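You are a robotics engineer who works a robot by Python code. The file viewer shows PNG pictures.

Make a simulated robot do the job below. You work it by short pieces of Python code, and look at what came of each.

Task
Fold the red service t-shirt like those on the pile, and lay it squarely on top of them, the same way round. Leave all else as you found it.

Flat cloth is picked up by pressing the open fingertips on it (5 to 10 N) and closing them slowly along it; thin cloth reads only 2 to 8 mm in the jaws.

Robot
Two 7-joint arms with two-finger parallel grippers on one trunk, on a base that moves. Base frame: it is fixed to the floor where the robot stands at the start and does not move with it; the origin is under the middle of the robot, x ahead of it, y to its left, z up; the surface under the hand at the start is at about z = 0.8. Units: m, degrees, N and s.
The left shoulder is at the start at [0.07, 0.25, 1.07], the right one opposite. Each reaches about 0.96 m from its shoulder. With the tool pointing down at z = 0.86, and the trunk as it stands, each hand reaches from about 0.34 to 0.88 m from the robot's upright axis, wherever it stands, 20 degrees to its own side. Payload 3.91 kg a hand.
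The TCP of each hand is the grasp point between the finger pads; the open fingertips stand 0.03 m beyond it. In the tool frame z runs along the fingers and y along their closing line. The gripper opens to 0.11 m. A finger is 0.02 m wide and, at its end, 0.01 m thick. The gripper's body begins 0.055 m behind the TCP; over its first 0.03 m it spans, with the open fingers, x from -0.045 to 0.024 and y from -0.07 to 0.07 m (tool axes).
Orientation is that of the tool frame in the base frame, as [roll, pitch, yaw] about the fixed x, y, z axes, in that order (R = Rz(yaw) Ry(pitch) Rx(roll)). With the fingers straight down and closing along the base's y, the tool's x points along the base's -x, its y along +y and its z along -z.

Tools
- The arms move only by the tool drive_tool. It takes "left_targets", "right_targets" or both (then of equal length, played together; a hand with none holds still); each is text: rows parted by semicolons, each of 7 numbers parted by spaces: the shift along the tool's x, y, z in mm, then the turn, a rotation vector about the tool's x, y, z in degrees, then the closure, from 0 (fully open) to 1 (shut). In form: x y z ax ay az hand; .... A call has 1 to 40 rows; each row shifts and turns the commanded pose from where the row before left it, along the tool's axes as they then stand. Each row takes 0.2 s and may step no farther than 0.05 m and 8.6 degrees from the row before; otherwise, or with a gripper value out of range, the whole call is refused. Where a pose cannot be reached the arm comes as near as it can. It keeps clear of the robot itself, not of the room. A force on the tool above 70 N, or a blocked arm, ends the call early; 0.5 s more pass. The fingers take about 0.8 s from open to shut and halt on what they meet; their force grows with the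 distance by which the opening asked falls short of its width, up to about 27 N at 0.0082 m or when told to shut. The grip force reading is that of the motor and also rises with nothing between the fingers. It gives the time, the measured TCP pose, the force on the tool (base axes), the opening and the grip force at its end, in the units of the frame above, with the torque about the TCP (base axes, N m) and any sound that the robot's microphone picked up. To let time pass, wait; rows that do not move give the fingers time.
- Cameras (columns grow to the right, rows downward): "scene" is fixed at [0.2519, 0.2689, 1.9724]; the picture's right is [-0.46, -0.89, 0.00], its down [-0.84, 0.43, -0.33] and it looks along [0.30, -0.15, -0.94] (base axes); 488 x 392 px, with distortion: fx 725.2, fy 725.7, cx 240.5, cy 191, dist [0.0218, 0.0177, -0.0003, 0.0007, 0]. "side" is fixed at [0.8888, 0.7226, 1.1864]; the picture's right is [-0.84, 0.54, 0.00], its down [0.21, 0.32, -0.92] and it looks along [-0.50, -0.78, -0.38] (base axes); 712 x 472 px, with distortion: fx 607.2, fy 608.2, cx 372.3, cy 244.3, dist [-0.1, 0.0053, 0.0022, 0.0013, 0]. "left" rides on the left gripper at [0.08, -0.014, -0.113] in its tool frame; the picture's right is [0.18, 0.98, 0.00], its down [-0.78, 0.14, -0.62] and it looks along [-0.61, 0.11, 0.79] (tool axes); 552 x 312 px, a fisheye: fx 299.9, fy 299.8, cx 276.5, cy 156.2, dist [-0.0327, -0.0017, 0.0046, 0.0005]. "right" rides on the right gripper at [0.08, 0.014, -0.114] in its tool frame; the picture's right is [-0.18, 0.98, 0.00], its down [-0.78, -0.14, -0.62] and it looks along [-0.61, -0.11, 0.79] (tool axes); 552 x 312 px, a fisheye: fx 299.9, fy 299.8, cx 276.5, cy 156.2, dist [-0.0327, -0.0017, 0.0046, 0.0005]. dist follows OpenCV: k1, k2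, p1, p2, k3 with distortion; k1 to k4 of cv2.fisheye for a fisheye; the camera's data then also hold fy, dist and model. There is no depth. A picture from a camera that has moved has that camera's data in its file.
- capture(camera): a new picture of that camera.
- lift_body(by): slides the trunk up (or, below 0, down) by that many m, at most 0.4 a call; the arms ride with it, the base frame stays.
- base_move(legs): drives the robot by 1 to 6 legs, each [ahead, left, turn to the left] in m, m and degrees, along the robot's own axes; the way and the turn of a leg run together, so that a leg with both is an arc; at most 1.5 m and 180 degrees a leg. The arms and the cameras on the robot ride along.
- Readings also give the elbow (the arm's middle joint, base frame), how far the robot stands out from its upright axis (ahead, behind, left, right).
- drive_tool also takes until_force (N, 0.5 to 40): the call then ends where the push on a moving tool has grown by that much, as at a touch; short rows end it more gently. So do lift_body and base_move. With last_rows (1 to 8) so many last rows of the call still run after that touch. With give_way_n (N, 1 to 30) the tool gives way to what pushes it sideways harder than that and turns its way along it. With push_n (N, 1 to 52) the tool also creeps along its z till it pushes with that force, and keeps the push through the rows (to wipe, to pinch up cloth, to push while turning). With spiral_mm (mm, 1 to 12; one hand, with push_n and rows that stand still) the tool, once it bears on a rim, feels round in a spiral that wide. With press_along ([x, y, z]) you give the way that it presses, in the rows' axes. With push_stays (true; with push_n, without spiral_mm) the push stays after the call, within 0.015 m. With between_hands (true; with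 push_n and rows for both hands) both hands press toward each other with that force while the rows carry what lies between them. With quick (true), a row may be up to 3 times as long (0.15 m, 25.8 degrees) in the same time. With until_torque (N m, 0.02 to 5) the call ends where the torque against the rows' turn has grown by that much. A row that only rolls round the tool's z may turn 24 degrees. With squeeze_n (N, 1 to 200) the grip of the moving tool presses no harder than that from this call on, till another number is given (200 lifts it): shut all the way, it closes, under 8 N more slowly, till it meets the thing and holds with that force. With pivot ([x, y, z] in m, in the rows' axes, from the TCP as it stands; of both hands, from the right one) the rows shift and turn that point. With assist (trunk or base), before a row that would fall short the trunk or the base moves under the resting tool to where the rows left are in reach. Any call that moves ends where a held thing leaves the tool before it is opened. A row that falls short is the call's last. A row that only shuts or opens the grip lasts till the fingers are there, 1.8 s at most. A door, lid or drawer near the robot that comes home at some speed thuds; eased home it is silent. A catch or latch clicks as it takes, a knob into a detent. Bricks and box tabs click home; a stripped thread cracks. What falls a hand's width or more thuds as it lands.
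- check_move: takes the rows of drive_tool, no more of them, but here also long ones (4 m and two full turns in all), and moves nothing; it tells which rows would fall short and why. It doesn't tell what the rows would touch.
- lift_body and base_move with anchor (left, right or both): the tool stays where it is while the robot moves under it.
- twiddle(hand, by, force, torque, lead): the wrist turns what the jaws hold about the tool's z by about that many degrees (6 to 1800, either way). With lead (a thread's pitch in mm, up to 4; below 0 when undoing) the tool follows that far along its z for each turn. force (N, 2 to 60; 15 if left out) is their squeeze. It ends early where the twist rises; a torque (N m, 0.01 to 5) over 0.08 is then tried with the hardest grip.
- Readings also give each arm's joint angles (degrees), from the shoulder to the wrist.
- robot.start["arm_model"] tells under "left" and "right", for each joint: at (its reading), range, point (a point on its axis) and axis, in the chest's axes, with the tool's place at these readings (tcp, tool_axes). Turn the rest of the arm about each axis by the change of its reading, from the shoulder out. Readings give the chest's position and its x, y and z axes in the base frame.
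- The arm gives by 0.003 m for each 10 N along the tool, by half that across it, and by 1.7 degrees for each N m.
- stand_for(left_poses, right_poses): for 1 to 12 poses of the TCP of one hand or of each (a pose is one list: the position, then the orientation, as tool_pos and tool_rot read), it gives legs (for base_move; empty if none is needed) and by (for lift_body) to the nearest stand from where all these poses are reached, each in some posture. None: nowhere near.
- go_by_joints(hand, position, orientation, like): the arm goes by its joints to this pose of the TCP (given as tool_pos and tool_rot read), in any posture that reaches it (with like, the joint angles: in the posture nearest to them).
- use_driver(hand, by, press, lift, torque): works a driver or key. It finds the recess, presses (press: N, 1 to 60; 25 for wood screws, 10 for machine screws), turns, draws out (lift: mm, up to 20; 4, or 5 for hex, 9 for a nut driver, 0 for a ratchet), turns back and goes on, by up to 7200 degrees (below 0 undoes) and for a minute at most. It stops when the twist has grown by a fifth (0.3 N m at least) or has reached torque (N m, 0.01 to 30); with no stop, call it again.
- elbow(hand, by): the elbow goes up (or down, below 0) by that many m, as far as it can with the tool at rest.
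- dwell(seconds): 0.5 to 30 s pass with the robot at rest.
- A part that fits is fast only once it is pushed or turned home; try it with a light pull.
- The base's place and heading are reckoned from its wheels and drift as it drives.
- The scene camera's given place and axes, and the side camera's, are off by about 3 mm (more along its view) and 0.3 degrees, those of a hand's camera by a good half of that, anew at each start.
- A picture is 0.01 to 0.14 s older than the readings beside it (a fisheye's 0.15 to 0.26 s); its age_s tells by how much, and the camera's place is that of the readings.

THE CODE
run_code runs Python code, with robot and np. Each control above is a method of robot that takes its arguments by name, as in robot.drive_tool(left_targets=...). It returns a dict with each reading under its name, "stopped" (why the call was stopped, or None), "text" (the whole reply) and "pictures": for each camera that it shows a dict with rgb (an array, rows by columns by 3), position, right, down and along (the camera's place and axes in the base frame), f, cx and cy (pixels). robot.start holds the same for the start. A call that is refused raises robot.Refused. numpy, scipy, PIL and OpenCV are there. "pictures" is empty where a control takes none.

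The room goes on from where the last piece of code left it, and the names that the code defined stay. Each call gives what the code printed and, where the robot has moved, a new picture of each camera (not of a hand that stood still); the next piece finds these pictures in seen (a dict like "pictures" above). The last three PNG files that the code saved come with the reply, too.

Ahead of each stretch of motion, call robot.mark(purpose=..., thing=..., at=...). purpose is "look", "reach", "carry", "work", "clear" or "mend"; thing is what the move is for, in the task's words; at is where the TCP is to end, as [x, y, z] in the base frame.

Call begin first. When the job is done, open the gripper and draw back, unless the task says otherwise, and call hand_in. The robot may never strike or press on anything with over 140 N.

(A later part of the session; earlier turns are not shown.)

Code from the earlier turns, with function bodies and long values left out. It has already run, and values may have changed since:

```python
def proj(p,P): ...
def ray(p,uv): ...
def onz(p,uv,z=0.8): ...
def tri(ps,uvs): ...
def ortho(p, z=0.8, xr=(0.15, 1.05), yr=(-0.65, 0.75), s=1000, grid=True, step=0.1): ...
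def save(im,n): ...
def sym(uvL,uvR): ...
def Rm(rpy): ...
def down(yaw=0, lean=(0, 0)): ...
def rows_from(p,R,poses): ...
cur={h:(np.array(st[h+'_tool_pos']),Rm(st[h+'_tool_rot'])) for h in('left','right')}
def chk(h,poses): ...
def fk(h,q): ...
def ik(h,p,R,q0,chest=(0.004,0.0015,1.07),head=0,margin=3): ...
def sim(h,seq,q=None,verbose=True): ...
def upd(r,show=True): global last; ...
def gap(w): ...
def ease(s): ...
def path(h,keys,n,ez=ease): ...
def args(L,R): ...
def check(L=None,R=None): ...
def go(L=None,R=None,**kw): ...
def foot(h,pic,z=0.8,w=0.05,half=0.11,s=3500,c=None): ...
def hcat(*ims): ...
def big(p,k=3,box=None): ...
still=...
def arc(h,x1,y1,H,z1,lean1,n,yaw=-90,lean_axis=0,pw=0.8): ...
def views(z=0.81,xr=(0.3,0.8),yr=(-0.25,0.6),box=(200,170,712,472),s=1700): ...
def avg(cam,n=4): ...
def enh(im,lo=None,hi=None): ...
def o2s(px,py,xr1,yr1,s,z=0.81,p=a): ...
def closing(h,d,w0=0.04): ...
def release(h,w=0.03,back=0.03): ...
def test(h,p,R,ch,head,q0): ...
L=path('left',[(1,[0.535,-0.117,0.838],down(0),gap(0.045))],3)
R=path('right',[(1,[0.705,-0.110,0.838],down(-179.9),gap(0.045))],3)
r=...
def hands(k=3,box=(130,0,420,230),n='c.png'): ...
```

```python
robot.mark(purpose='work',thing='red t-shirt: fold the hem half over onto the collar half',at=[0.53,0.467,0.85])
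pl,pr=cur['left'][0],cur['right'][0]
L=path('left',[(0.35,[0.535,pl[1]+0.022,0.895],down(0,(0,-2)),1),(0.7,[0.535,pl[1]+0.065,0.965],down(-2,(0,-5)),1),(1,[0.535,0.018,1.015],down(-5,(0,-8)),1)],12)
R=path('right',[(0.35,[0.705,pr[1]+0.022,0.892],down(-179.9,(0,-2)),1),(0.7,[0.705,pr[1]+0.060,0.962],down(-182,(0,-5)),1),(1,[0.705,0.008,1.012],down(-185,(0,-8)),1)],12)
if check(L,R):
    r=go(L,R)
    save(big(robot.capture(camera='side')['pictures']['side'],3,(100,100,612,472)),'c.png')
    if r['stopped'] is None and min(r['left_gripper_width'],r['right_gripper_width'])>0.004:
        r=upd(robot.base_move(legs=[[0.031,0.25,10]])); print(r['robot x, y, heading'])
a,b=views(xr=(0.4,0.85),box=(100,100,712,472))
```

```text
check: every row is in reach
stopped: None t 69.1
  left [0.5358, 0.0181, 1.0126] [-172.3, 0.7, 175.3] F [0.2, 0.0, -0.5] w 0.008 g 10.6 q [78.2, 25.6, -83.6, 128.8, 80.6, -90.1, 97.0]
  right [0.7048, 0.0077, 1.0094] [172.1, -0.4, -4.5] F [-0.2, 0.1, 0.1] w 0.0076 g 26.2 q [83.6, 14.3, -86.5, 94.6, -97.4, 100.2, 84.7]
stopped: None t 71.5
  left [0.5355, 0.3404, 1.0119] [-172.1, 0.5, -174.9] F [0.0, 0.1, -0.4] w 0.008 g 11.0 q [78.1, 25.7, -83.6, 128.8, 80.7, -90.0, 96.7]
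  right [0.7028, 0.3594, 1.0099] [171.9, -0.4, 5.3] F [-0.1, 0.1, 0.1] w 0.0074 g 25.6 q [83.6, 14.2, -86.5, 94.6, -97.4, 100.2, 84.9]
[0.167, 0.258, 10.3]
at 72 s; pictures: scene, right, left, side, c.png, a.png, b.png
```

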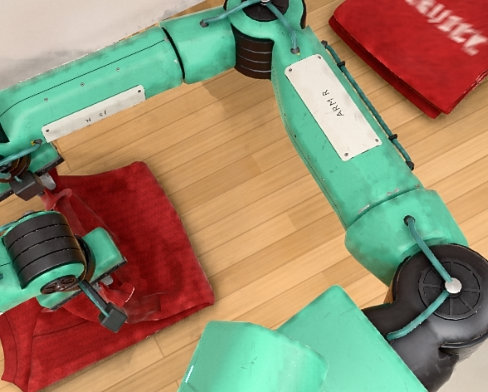

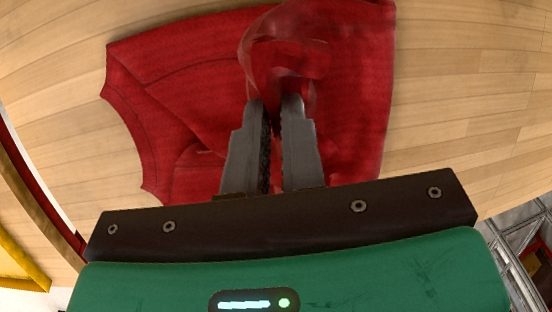

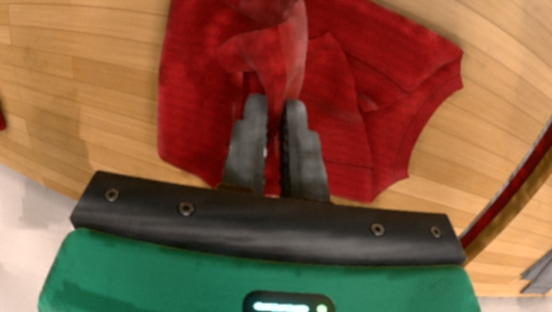

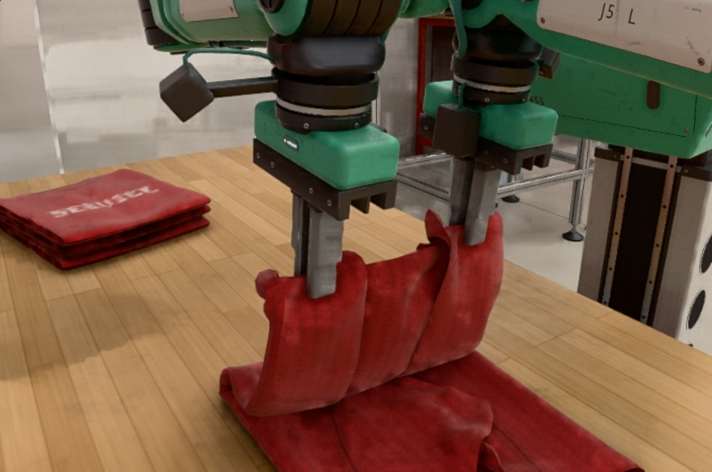

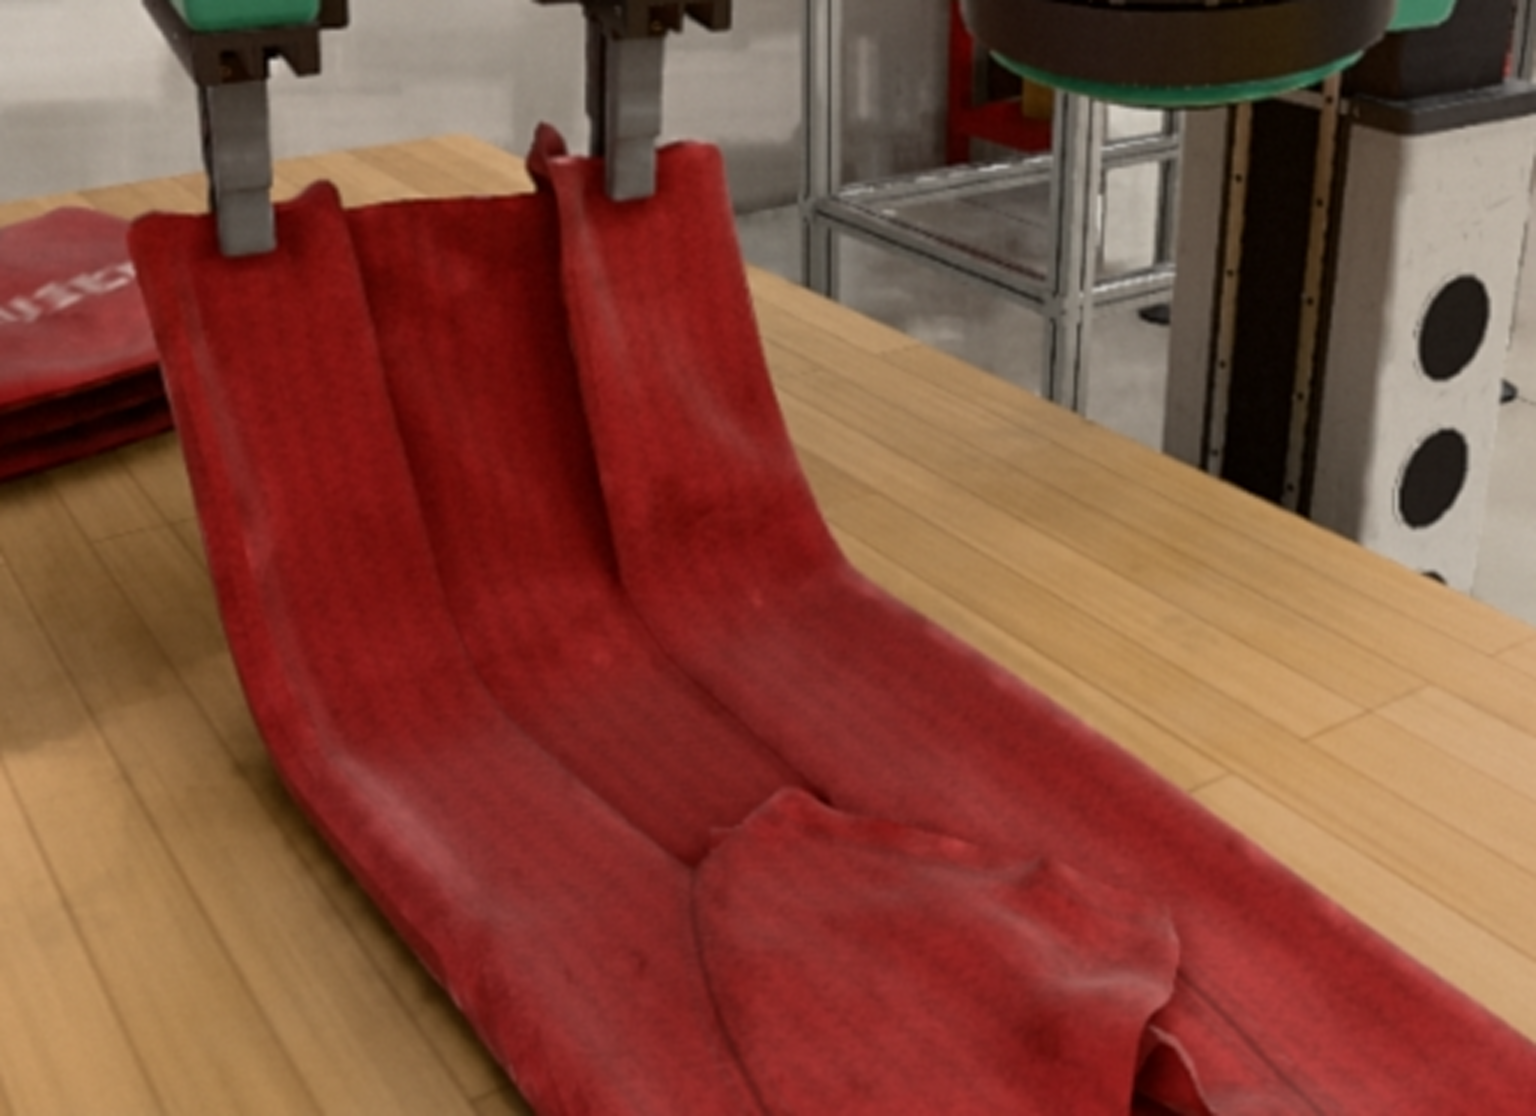

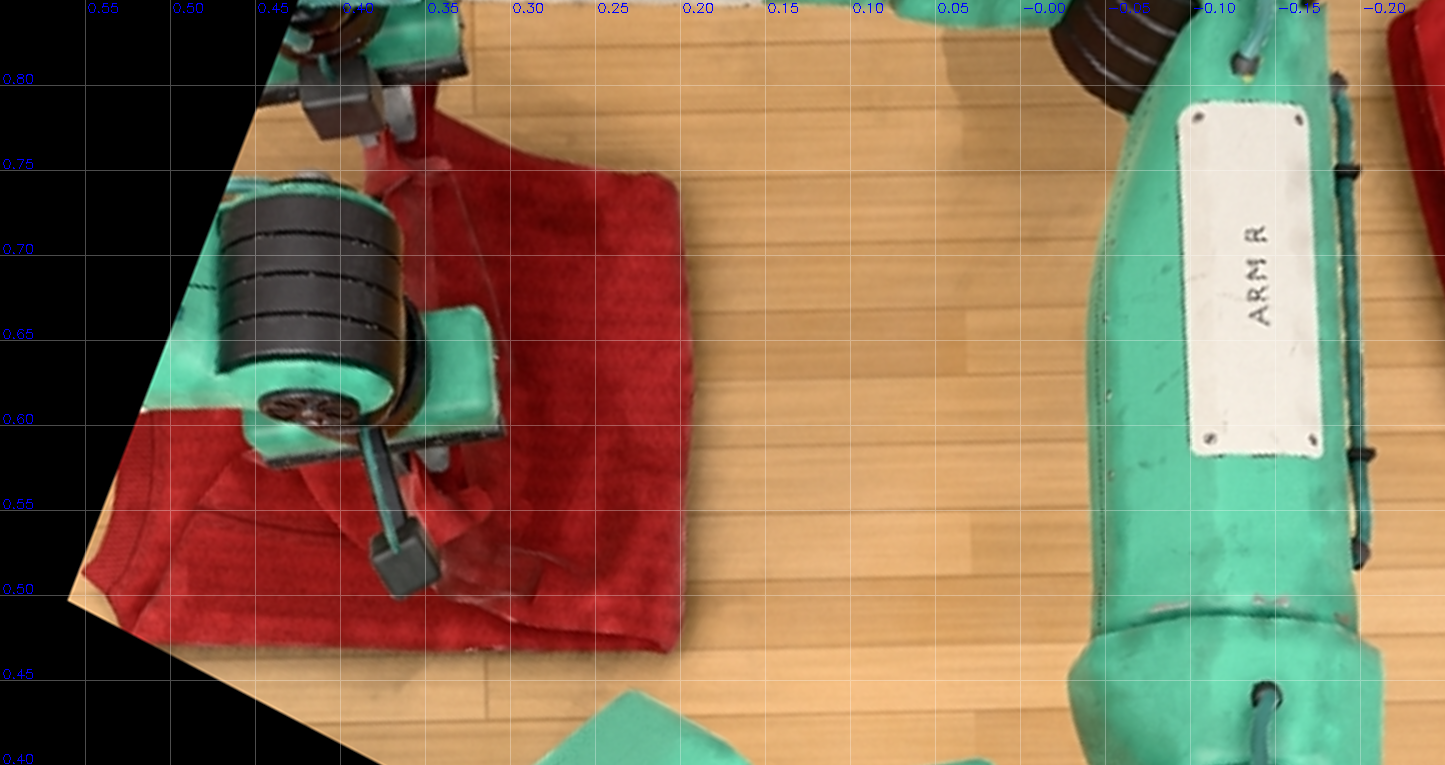

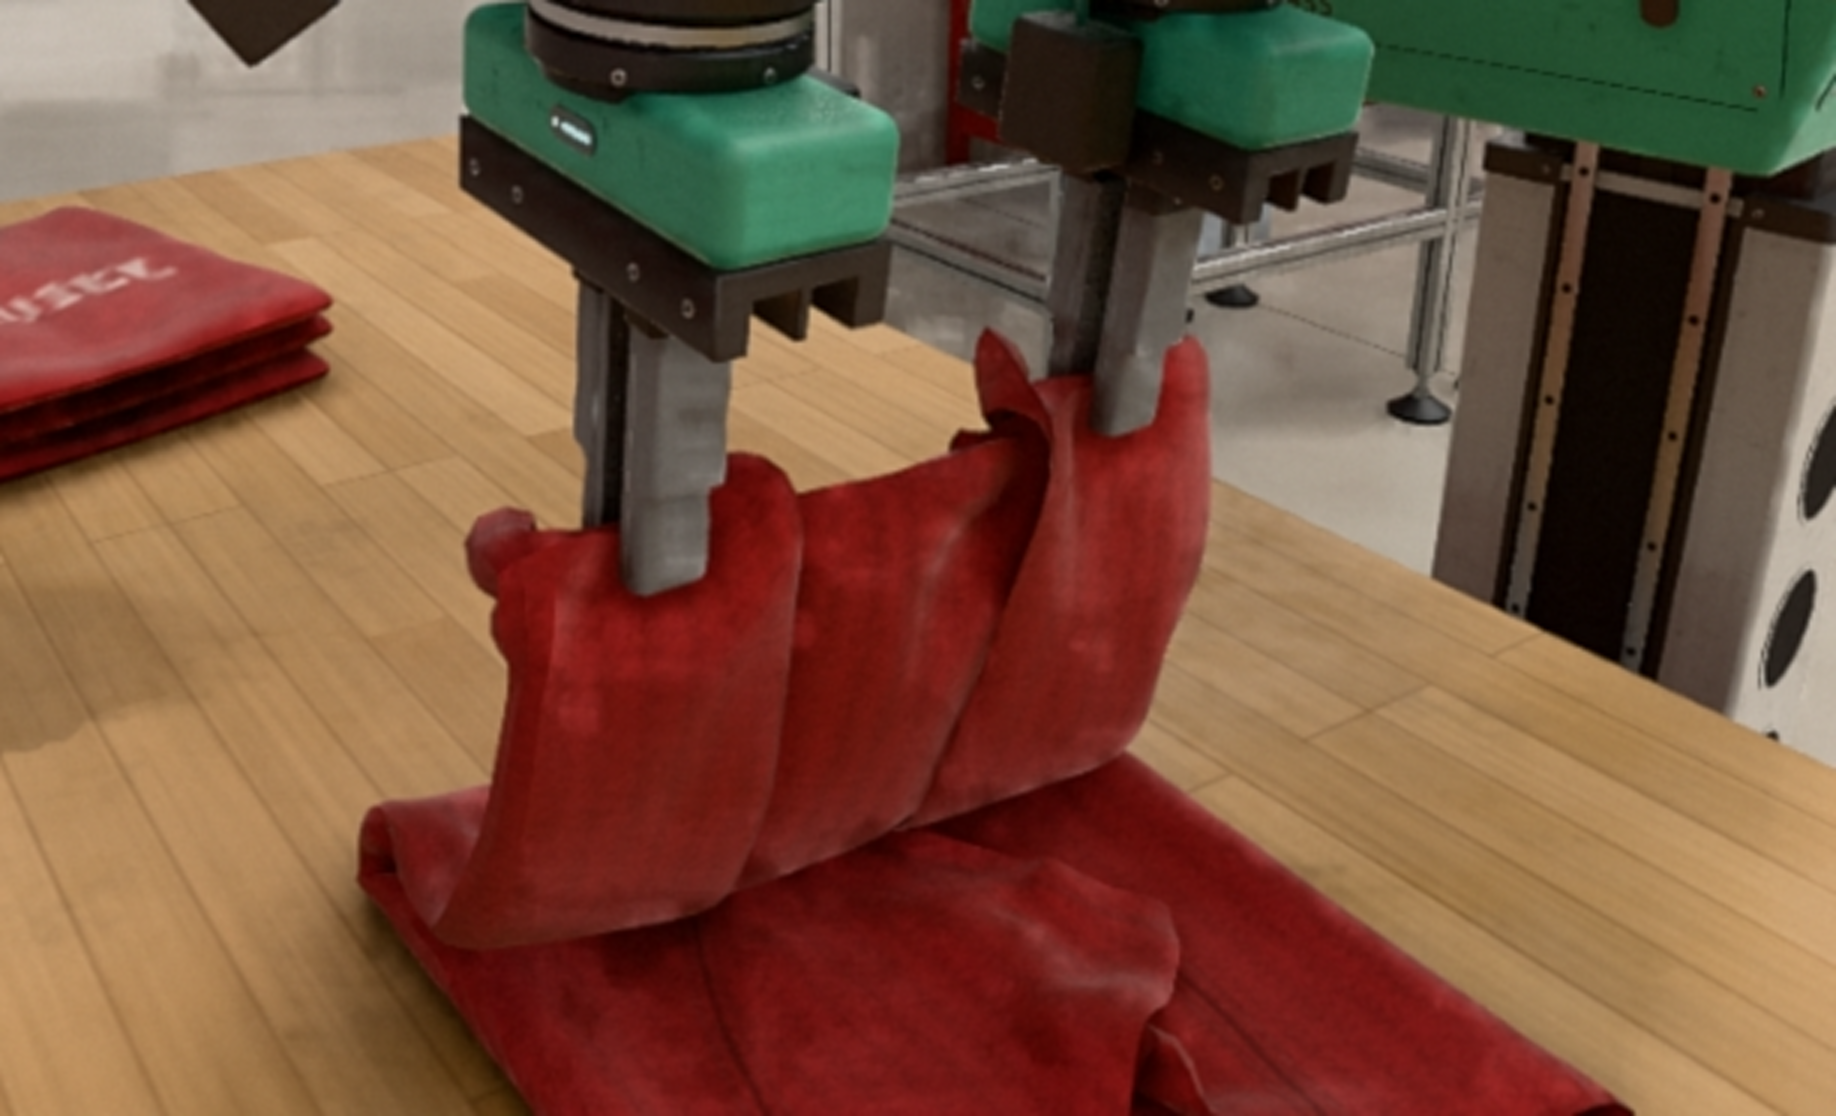

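```python
l=robot.capture(camera='left')['pictures']['left']; rr=robot.capture(camera='right')['pictures']['right']
save(hcat(ortho(l,0.803,(0.42,0.80),(0.15,0.6),1750,step=0.05),ortho(rr,0.803,(0.42,0.80),(0.15,0.6),1750,step=0.05)),'a.png')
S2={'left':l,'right':rr,'scene':a,'side':b}
```

```text
at 72 s; pictures: a.png
```

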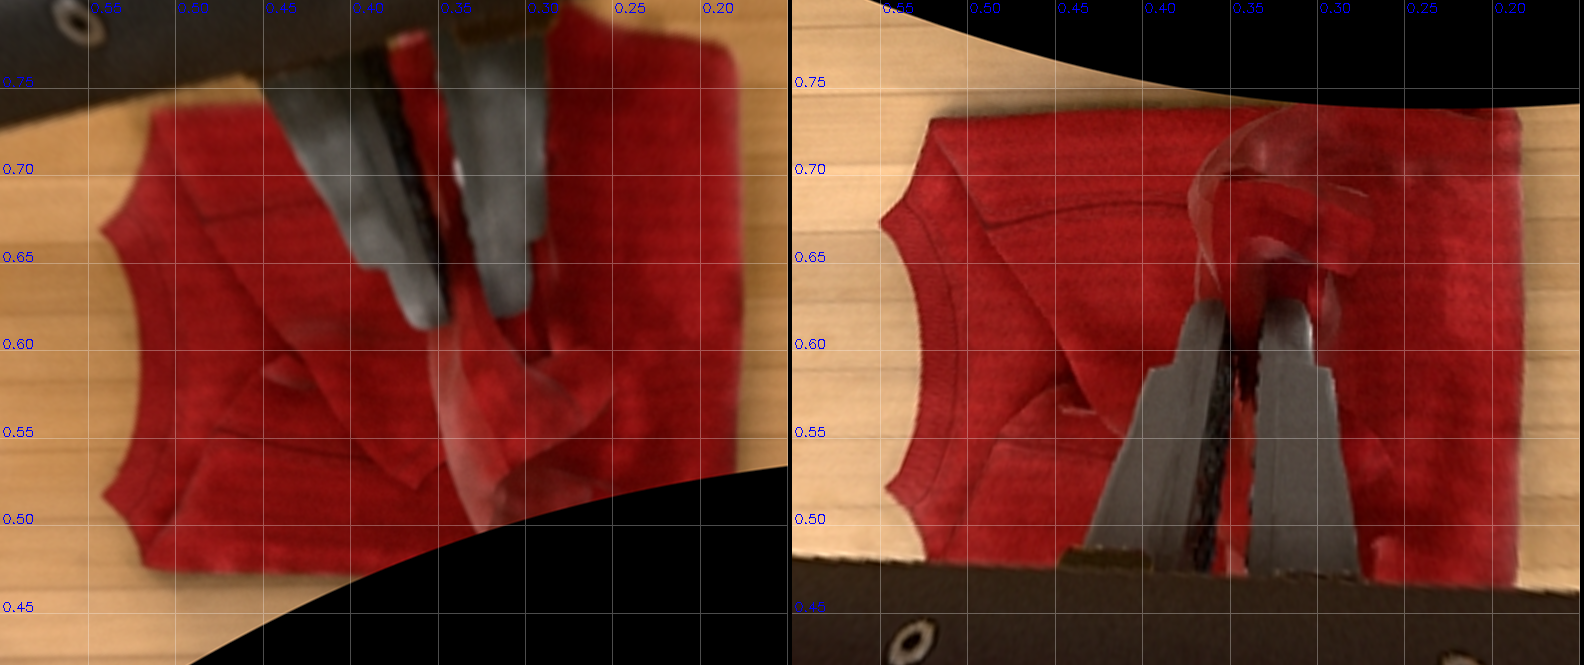

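```python
L=path('left',[(0.5,[0.529,0.408,0.935],down(2,(0,-17)),1),(1,[0.524,0.4647,0.850],down(0,(0,-25)),1)],12)
R=path('right',[(0.5,[0.698,0.419,0.933],down(-178,(0,-17)),1),(1,[0.694,0.4707,0.848],down(-179.9,(0,-25)),1)],12)
if check(L,R): r=go(L,R)
a,b=views(xr=(0.4,0.85),yr=(0.1,0.6),box=(180,200,712,472),s=2200)
l=robot.capture(camera='left')['pictures']['left']; rr=robot.capture(camera='right')['pictures']['right']
save(hcat(big(l,2),big(rr,2)),'c.png')
```

```text
check: every row is in reach
stopped: None t 74.7
  left [0.5238, 0.4651, 0.8498] [-155.0, 0.1, -179.8] F [0.3, -0.1, 0.9] w 0.008 g 10.9 q [57.0, 54.4, -88.9, 125.4, 71.7, -58.5, 58.9]
  right [0.6939, 0.47, 0.8482] [155.3, -0.2, 0.3] F [0.1, -0.1, 1.0] w 0.0072 g 24.6 q [73.4, -13.2, -100.3, 56.1, -103.9, 100.2, 82.0]
at 75 s; pictures: scene, right, left, side, a.png, b.png
```

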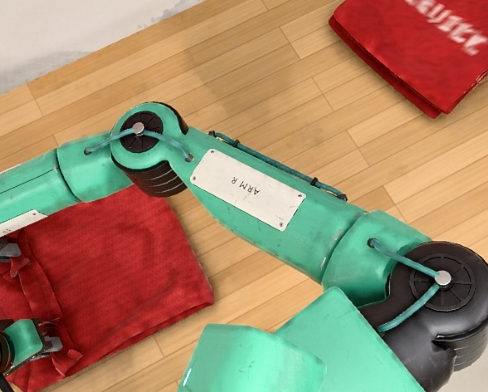

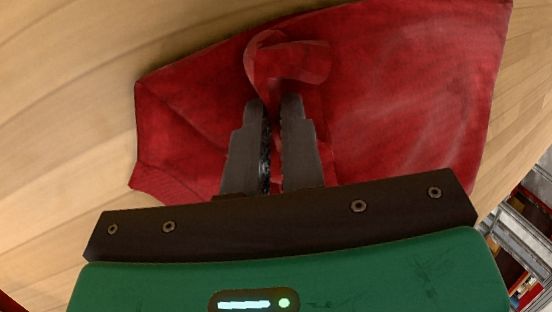

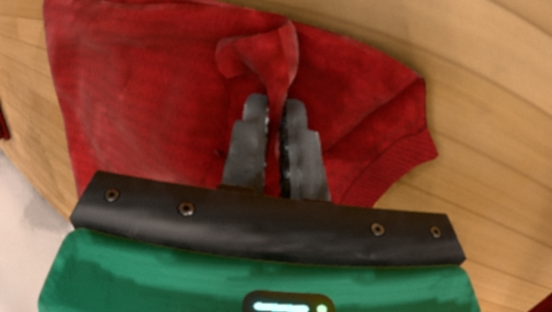

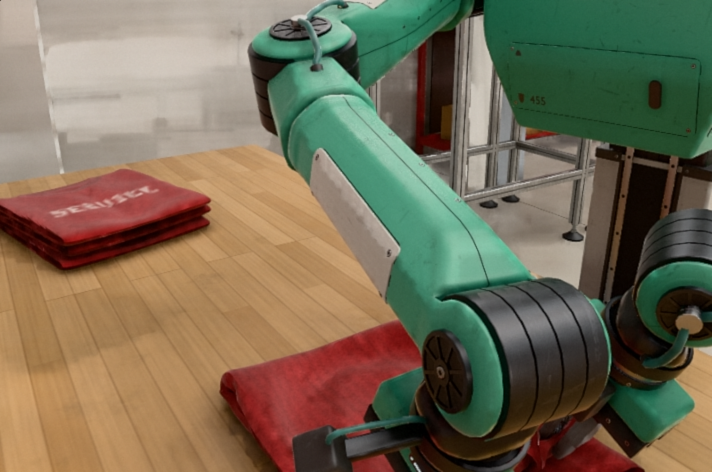

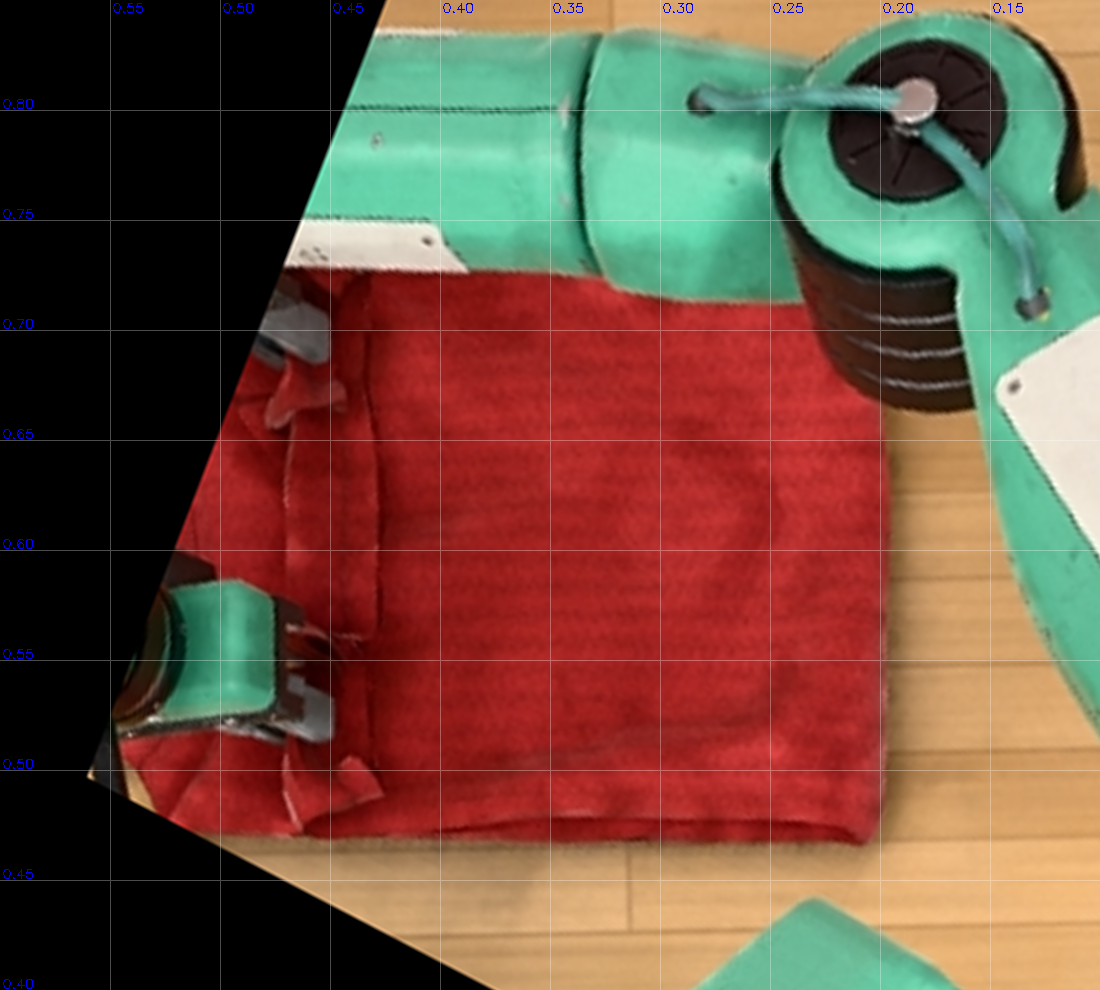

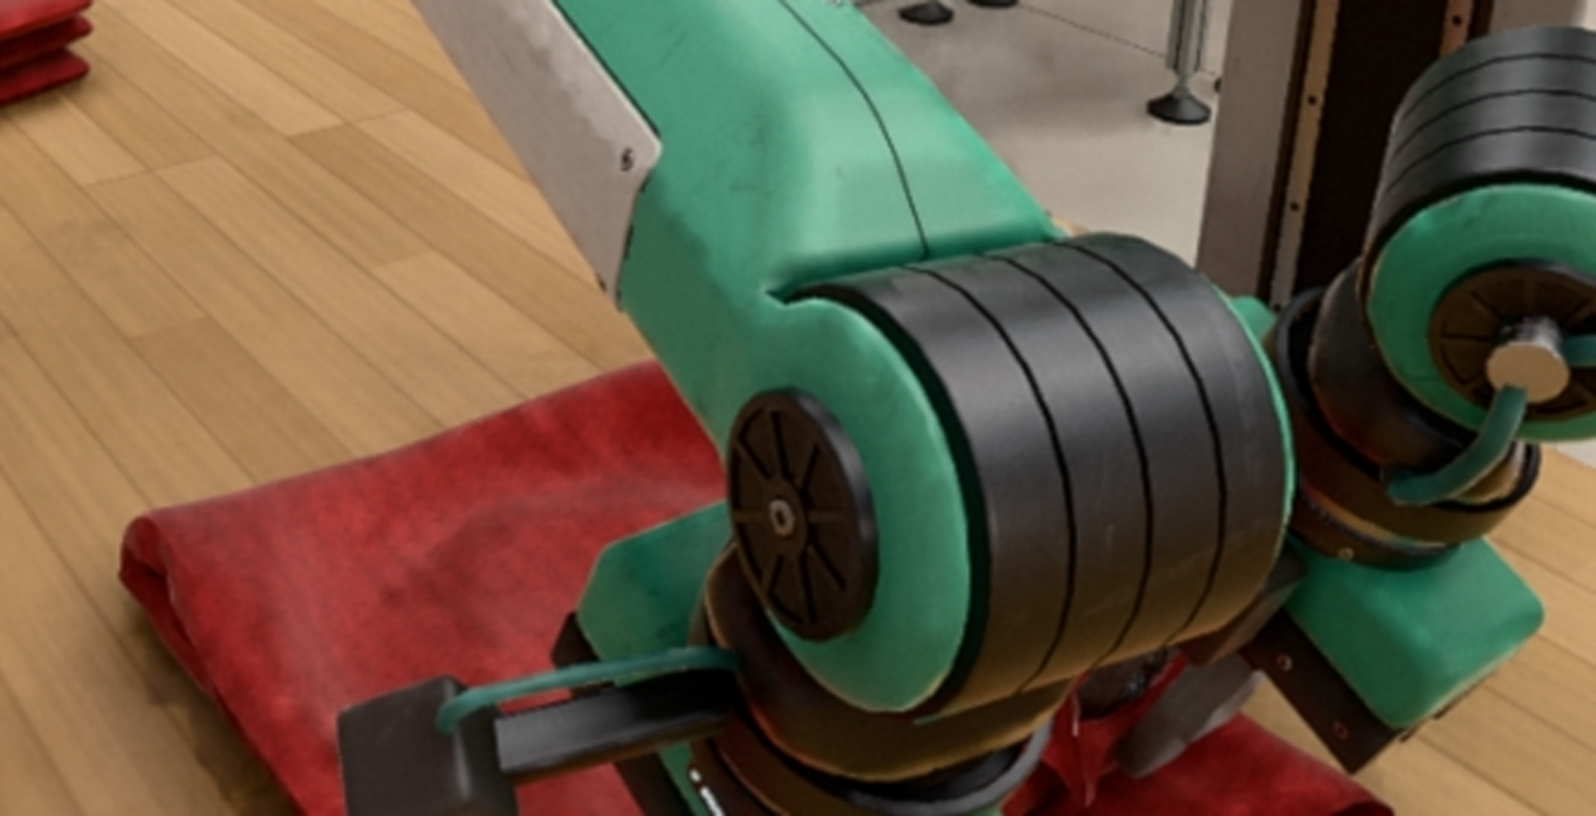

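```python
robot.mark(purpose='clear',thing='red t-shirt: let go of the hem and stroke it flat',at=[0.524,0.55,0.885])
def rel_sweep(h,yaw,x,y0,zs):
    # y0: y of the closed fingertips; zs: TCP height of the stroke
    p,R=cur[h]; ya=R.apply([0,1,0]); ya*=np.sign(ya[2])
    return path(h,[(0.10,p+ya*0.010,R,gap(0.035)),(0.22,p+ya*0.008+[0,0,0.012],R,gap(0.085)),
                   (0.42,[x,y0+0.002,zs+0.004],down(yaw,(0,-2)),gap(0.085)),(0.5,[x,y0+0.008,zs],down(yaw),gap(0.085)),
                   (0.86,[x,y0+0.092,zs],down(yaw),gap(0.085)),(1,[x,y0+0.102,zs+0.035],down(yaw),gap(0.085))],24,ez=lambda s:s)
L=rel_sweep('left',0,0.524,0.449,0.8475); R=rel_sweep('right',-179.9,0.694,0.454,0.8455)
for q in L[::2]:
    print([np.round(q[0]+q[1].apply([0,sg*(1-q[2])*0.055,0.03]),3) for sg in(-1,1)])
if check(L,R): r=go(L,R)
a,b=views(xr=(0.4,0.85),yr=(0.1,0.6),box=(180,200,712,472),s=2200)
l=robot.capture(camera='left')['pictures']['left']; rr=robot.capture(camera='right')['pictures']['right']
save(hcat(big(l,2),big(rr,2)),'c.png')
```

```text
[array([0.524, 0.44 , 0.827]), array([0.524, 0.454, 0.821])]
[array([0.524, 0.423, 0.839]), array([0.524, 0.464, 0.819])]
[array([0.524, 0.409, 0.855]), array([0.524, 0.481, 0.821])]
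[array([0.524, 0.406, 0.846]), array([0.524, 0.488, 0.821])]
[array([0.524, 0.406, 0.83 ]), array([0.524, 0.49 , 0.82 ])]
[array([0.524, 0.41 , 0.82 ]), array([0.524, 0.495, 0.818])]
[array([0.524, 0.421, 0.818]), array([0.524, 0.506, 0.818])]
[array([0.524, 0.44 , 0.818]), array([0.524, 0.525, 0.818])]
[array([0.524, 0.465, 0.818]), array([0.524, 0.55 , 0.818])]
[array([0.524, 0.487, 0.818]), array([0.524, 0.572, 0.818])]
[array([0.524, 0.5  , 0.818]), array([0.524, 0.585, 0.818])]
[array([0.524, 0.507, 0.838]), array([0.524, 0.592, 0.838])]
check: every row is in reach
stopped: None t 79.9
  left [0.5247, 0.5499, 0.8831] [-179.9, -0.1, 179.9] F [0.1, 0.2, -0.2] w 0.0848 g 0.0 q [67.3, 56.4, -92.7, 129.2, 66.3, -81.6, 64.6]
  right [0.6946, 0.5565, 0.8798] [179.6, 0.2, -0.1] F [0.2, 0.2, 0.2] w 0.085 g 0.0 q [73.4, -13.0, -91.4, 57.9, -105.1, 83.8, 82.2]
at 80 s; pictures: scene, right, left, side, a.png, b.png
```

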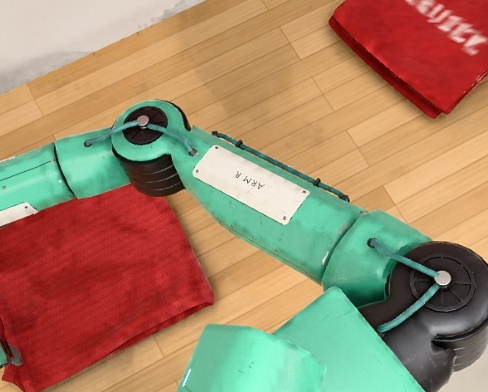

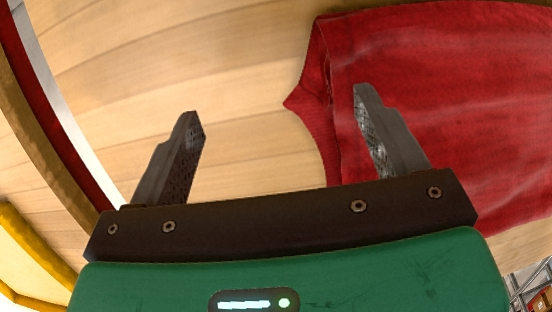

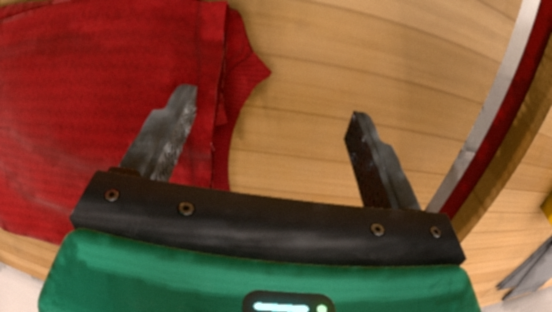

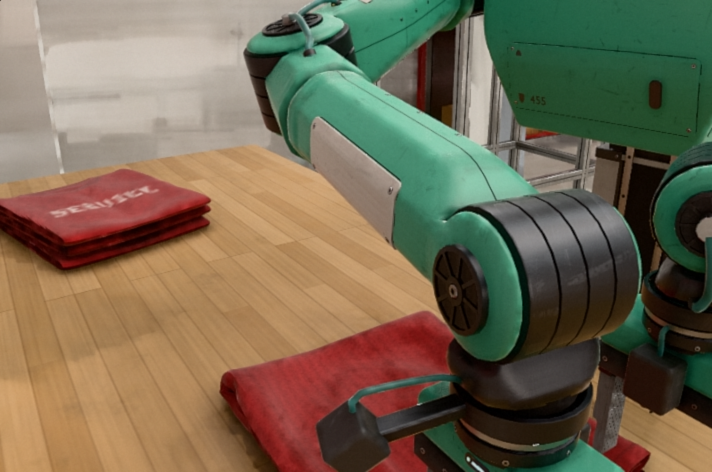

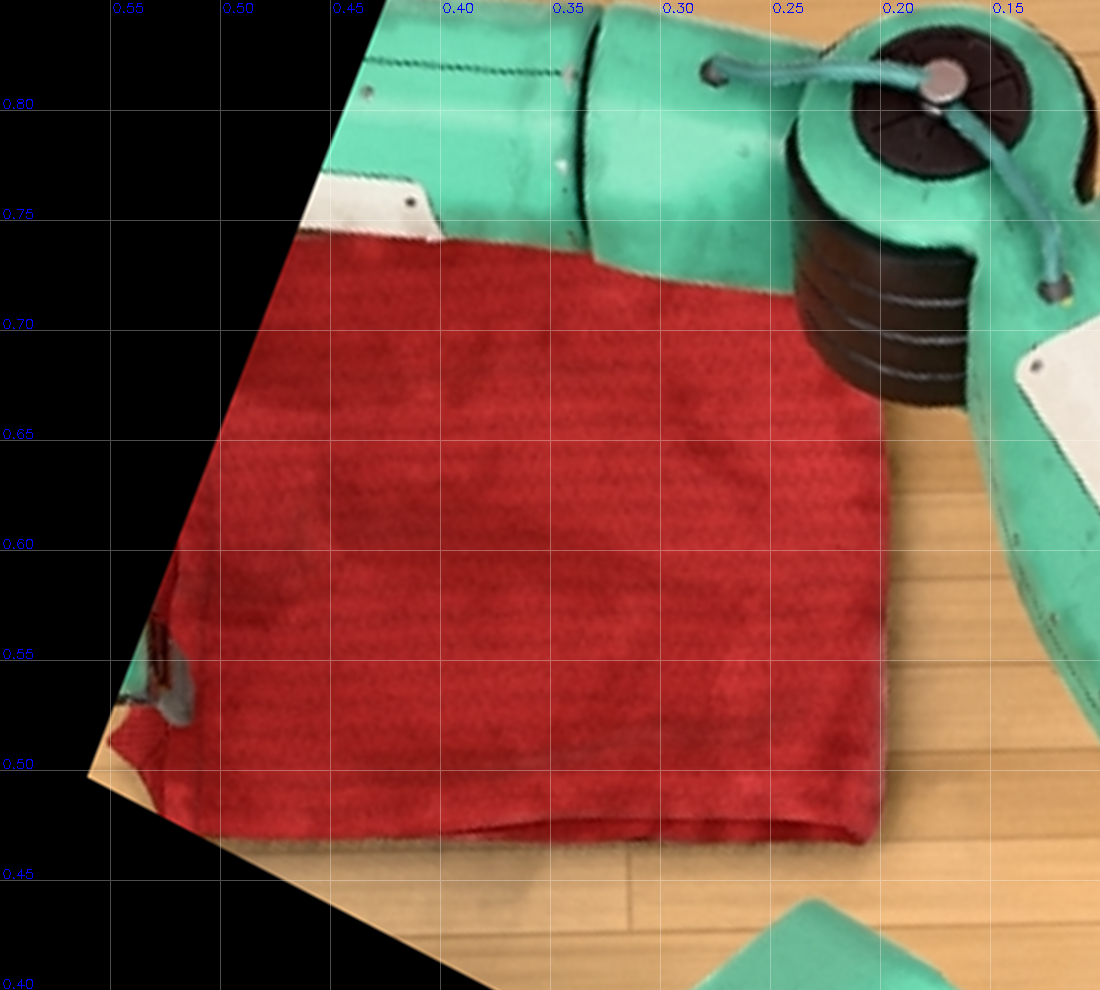

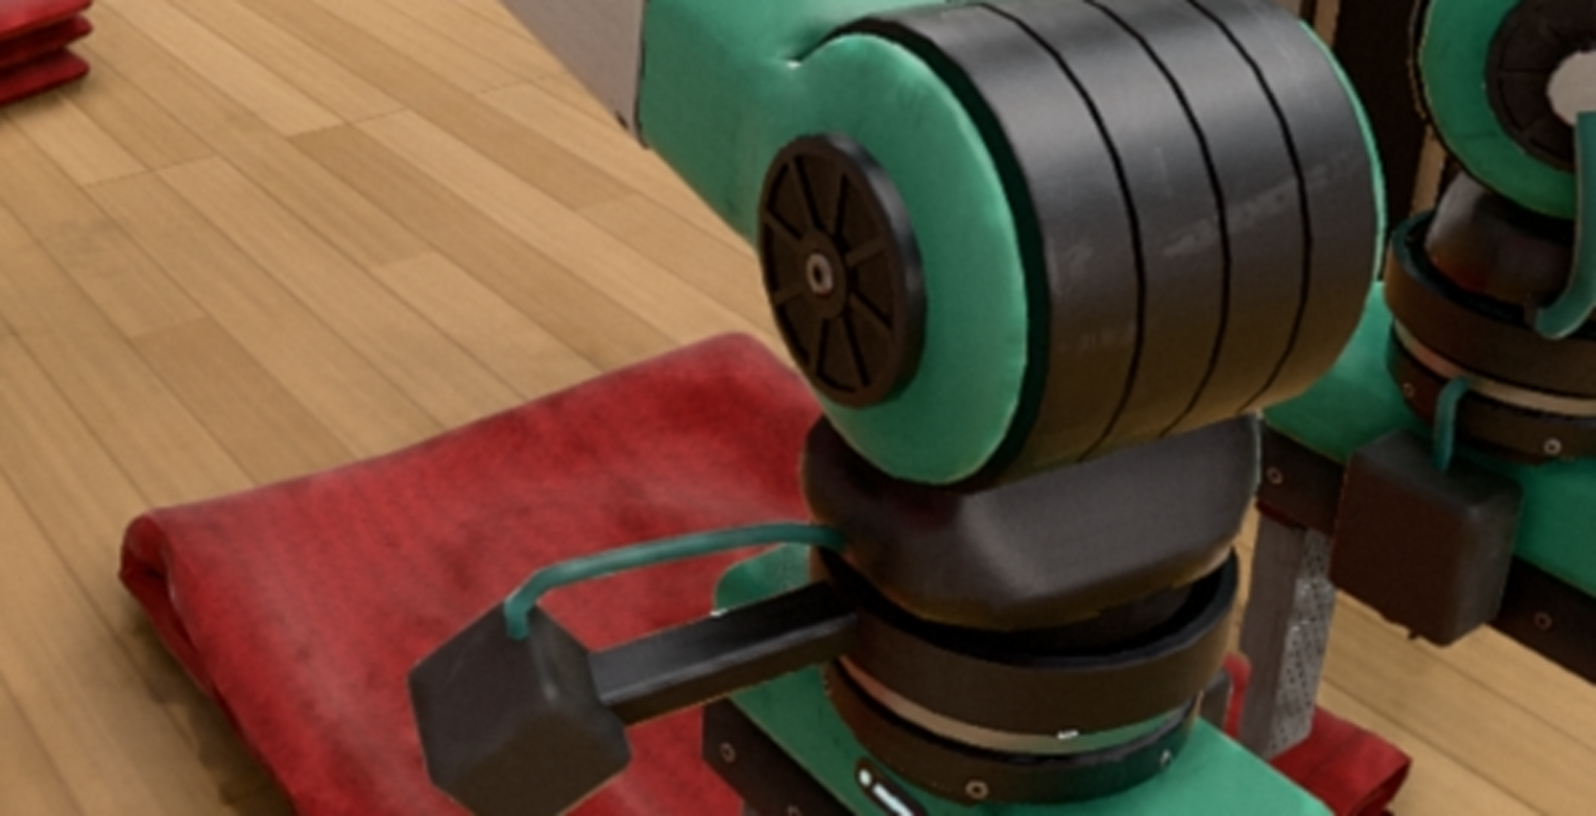

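```python
robot.mark(purpose='reach',thing='folded red t-shirt: its fold edge',at=[0.52,0.21,0.84])
r=upd(robot.base_move(legs=[[-0.023,-0.25,-10]])); print(r['robot x, y, heading'])
a=avg('scene');b=avg('side');l=avg('left');rr=avg('right')
save(ortho(a,0.815,(0.4,0.85),(0.1,0.6),2200,step=0.05),'a.png')
save(big(b,3,(180,200,712,472)),'b.png')
save(hcat(foot('left',l,z=0.815,w=0.085),foot('right',rr,z=0.815,w=0.085)),'d.png')
```

```text
stopped: None t 82.4
  left [0.5682, 0.2292, 0.8829] [-179.9, -0.1, 170.1] F [0.1, 0.2, -0.1] w 0.0848 g 0.0 q [67.3, 56.4, -92.7, 129.2, 66.3, -81.6, 64.6]
  right [0.7368, 0.2065, 0.8797] [179.7, 0.2, -9.9] F [0.2, 0.0, 0.2] w 0.085 g 0.1 q [73.4, -12.9, -91.3, 58.1, -105.1, 83.7, 82.2]
[0.1622, -0.0015, 0.2]
at 82 s; pictures: scene, right, left, side, a.png, b.png, d.png
```

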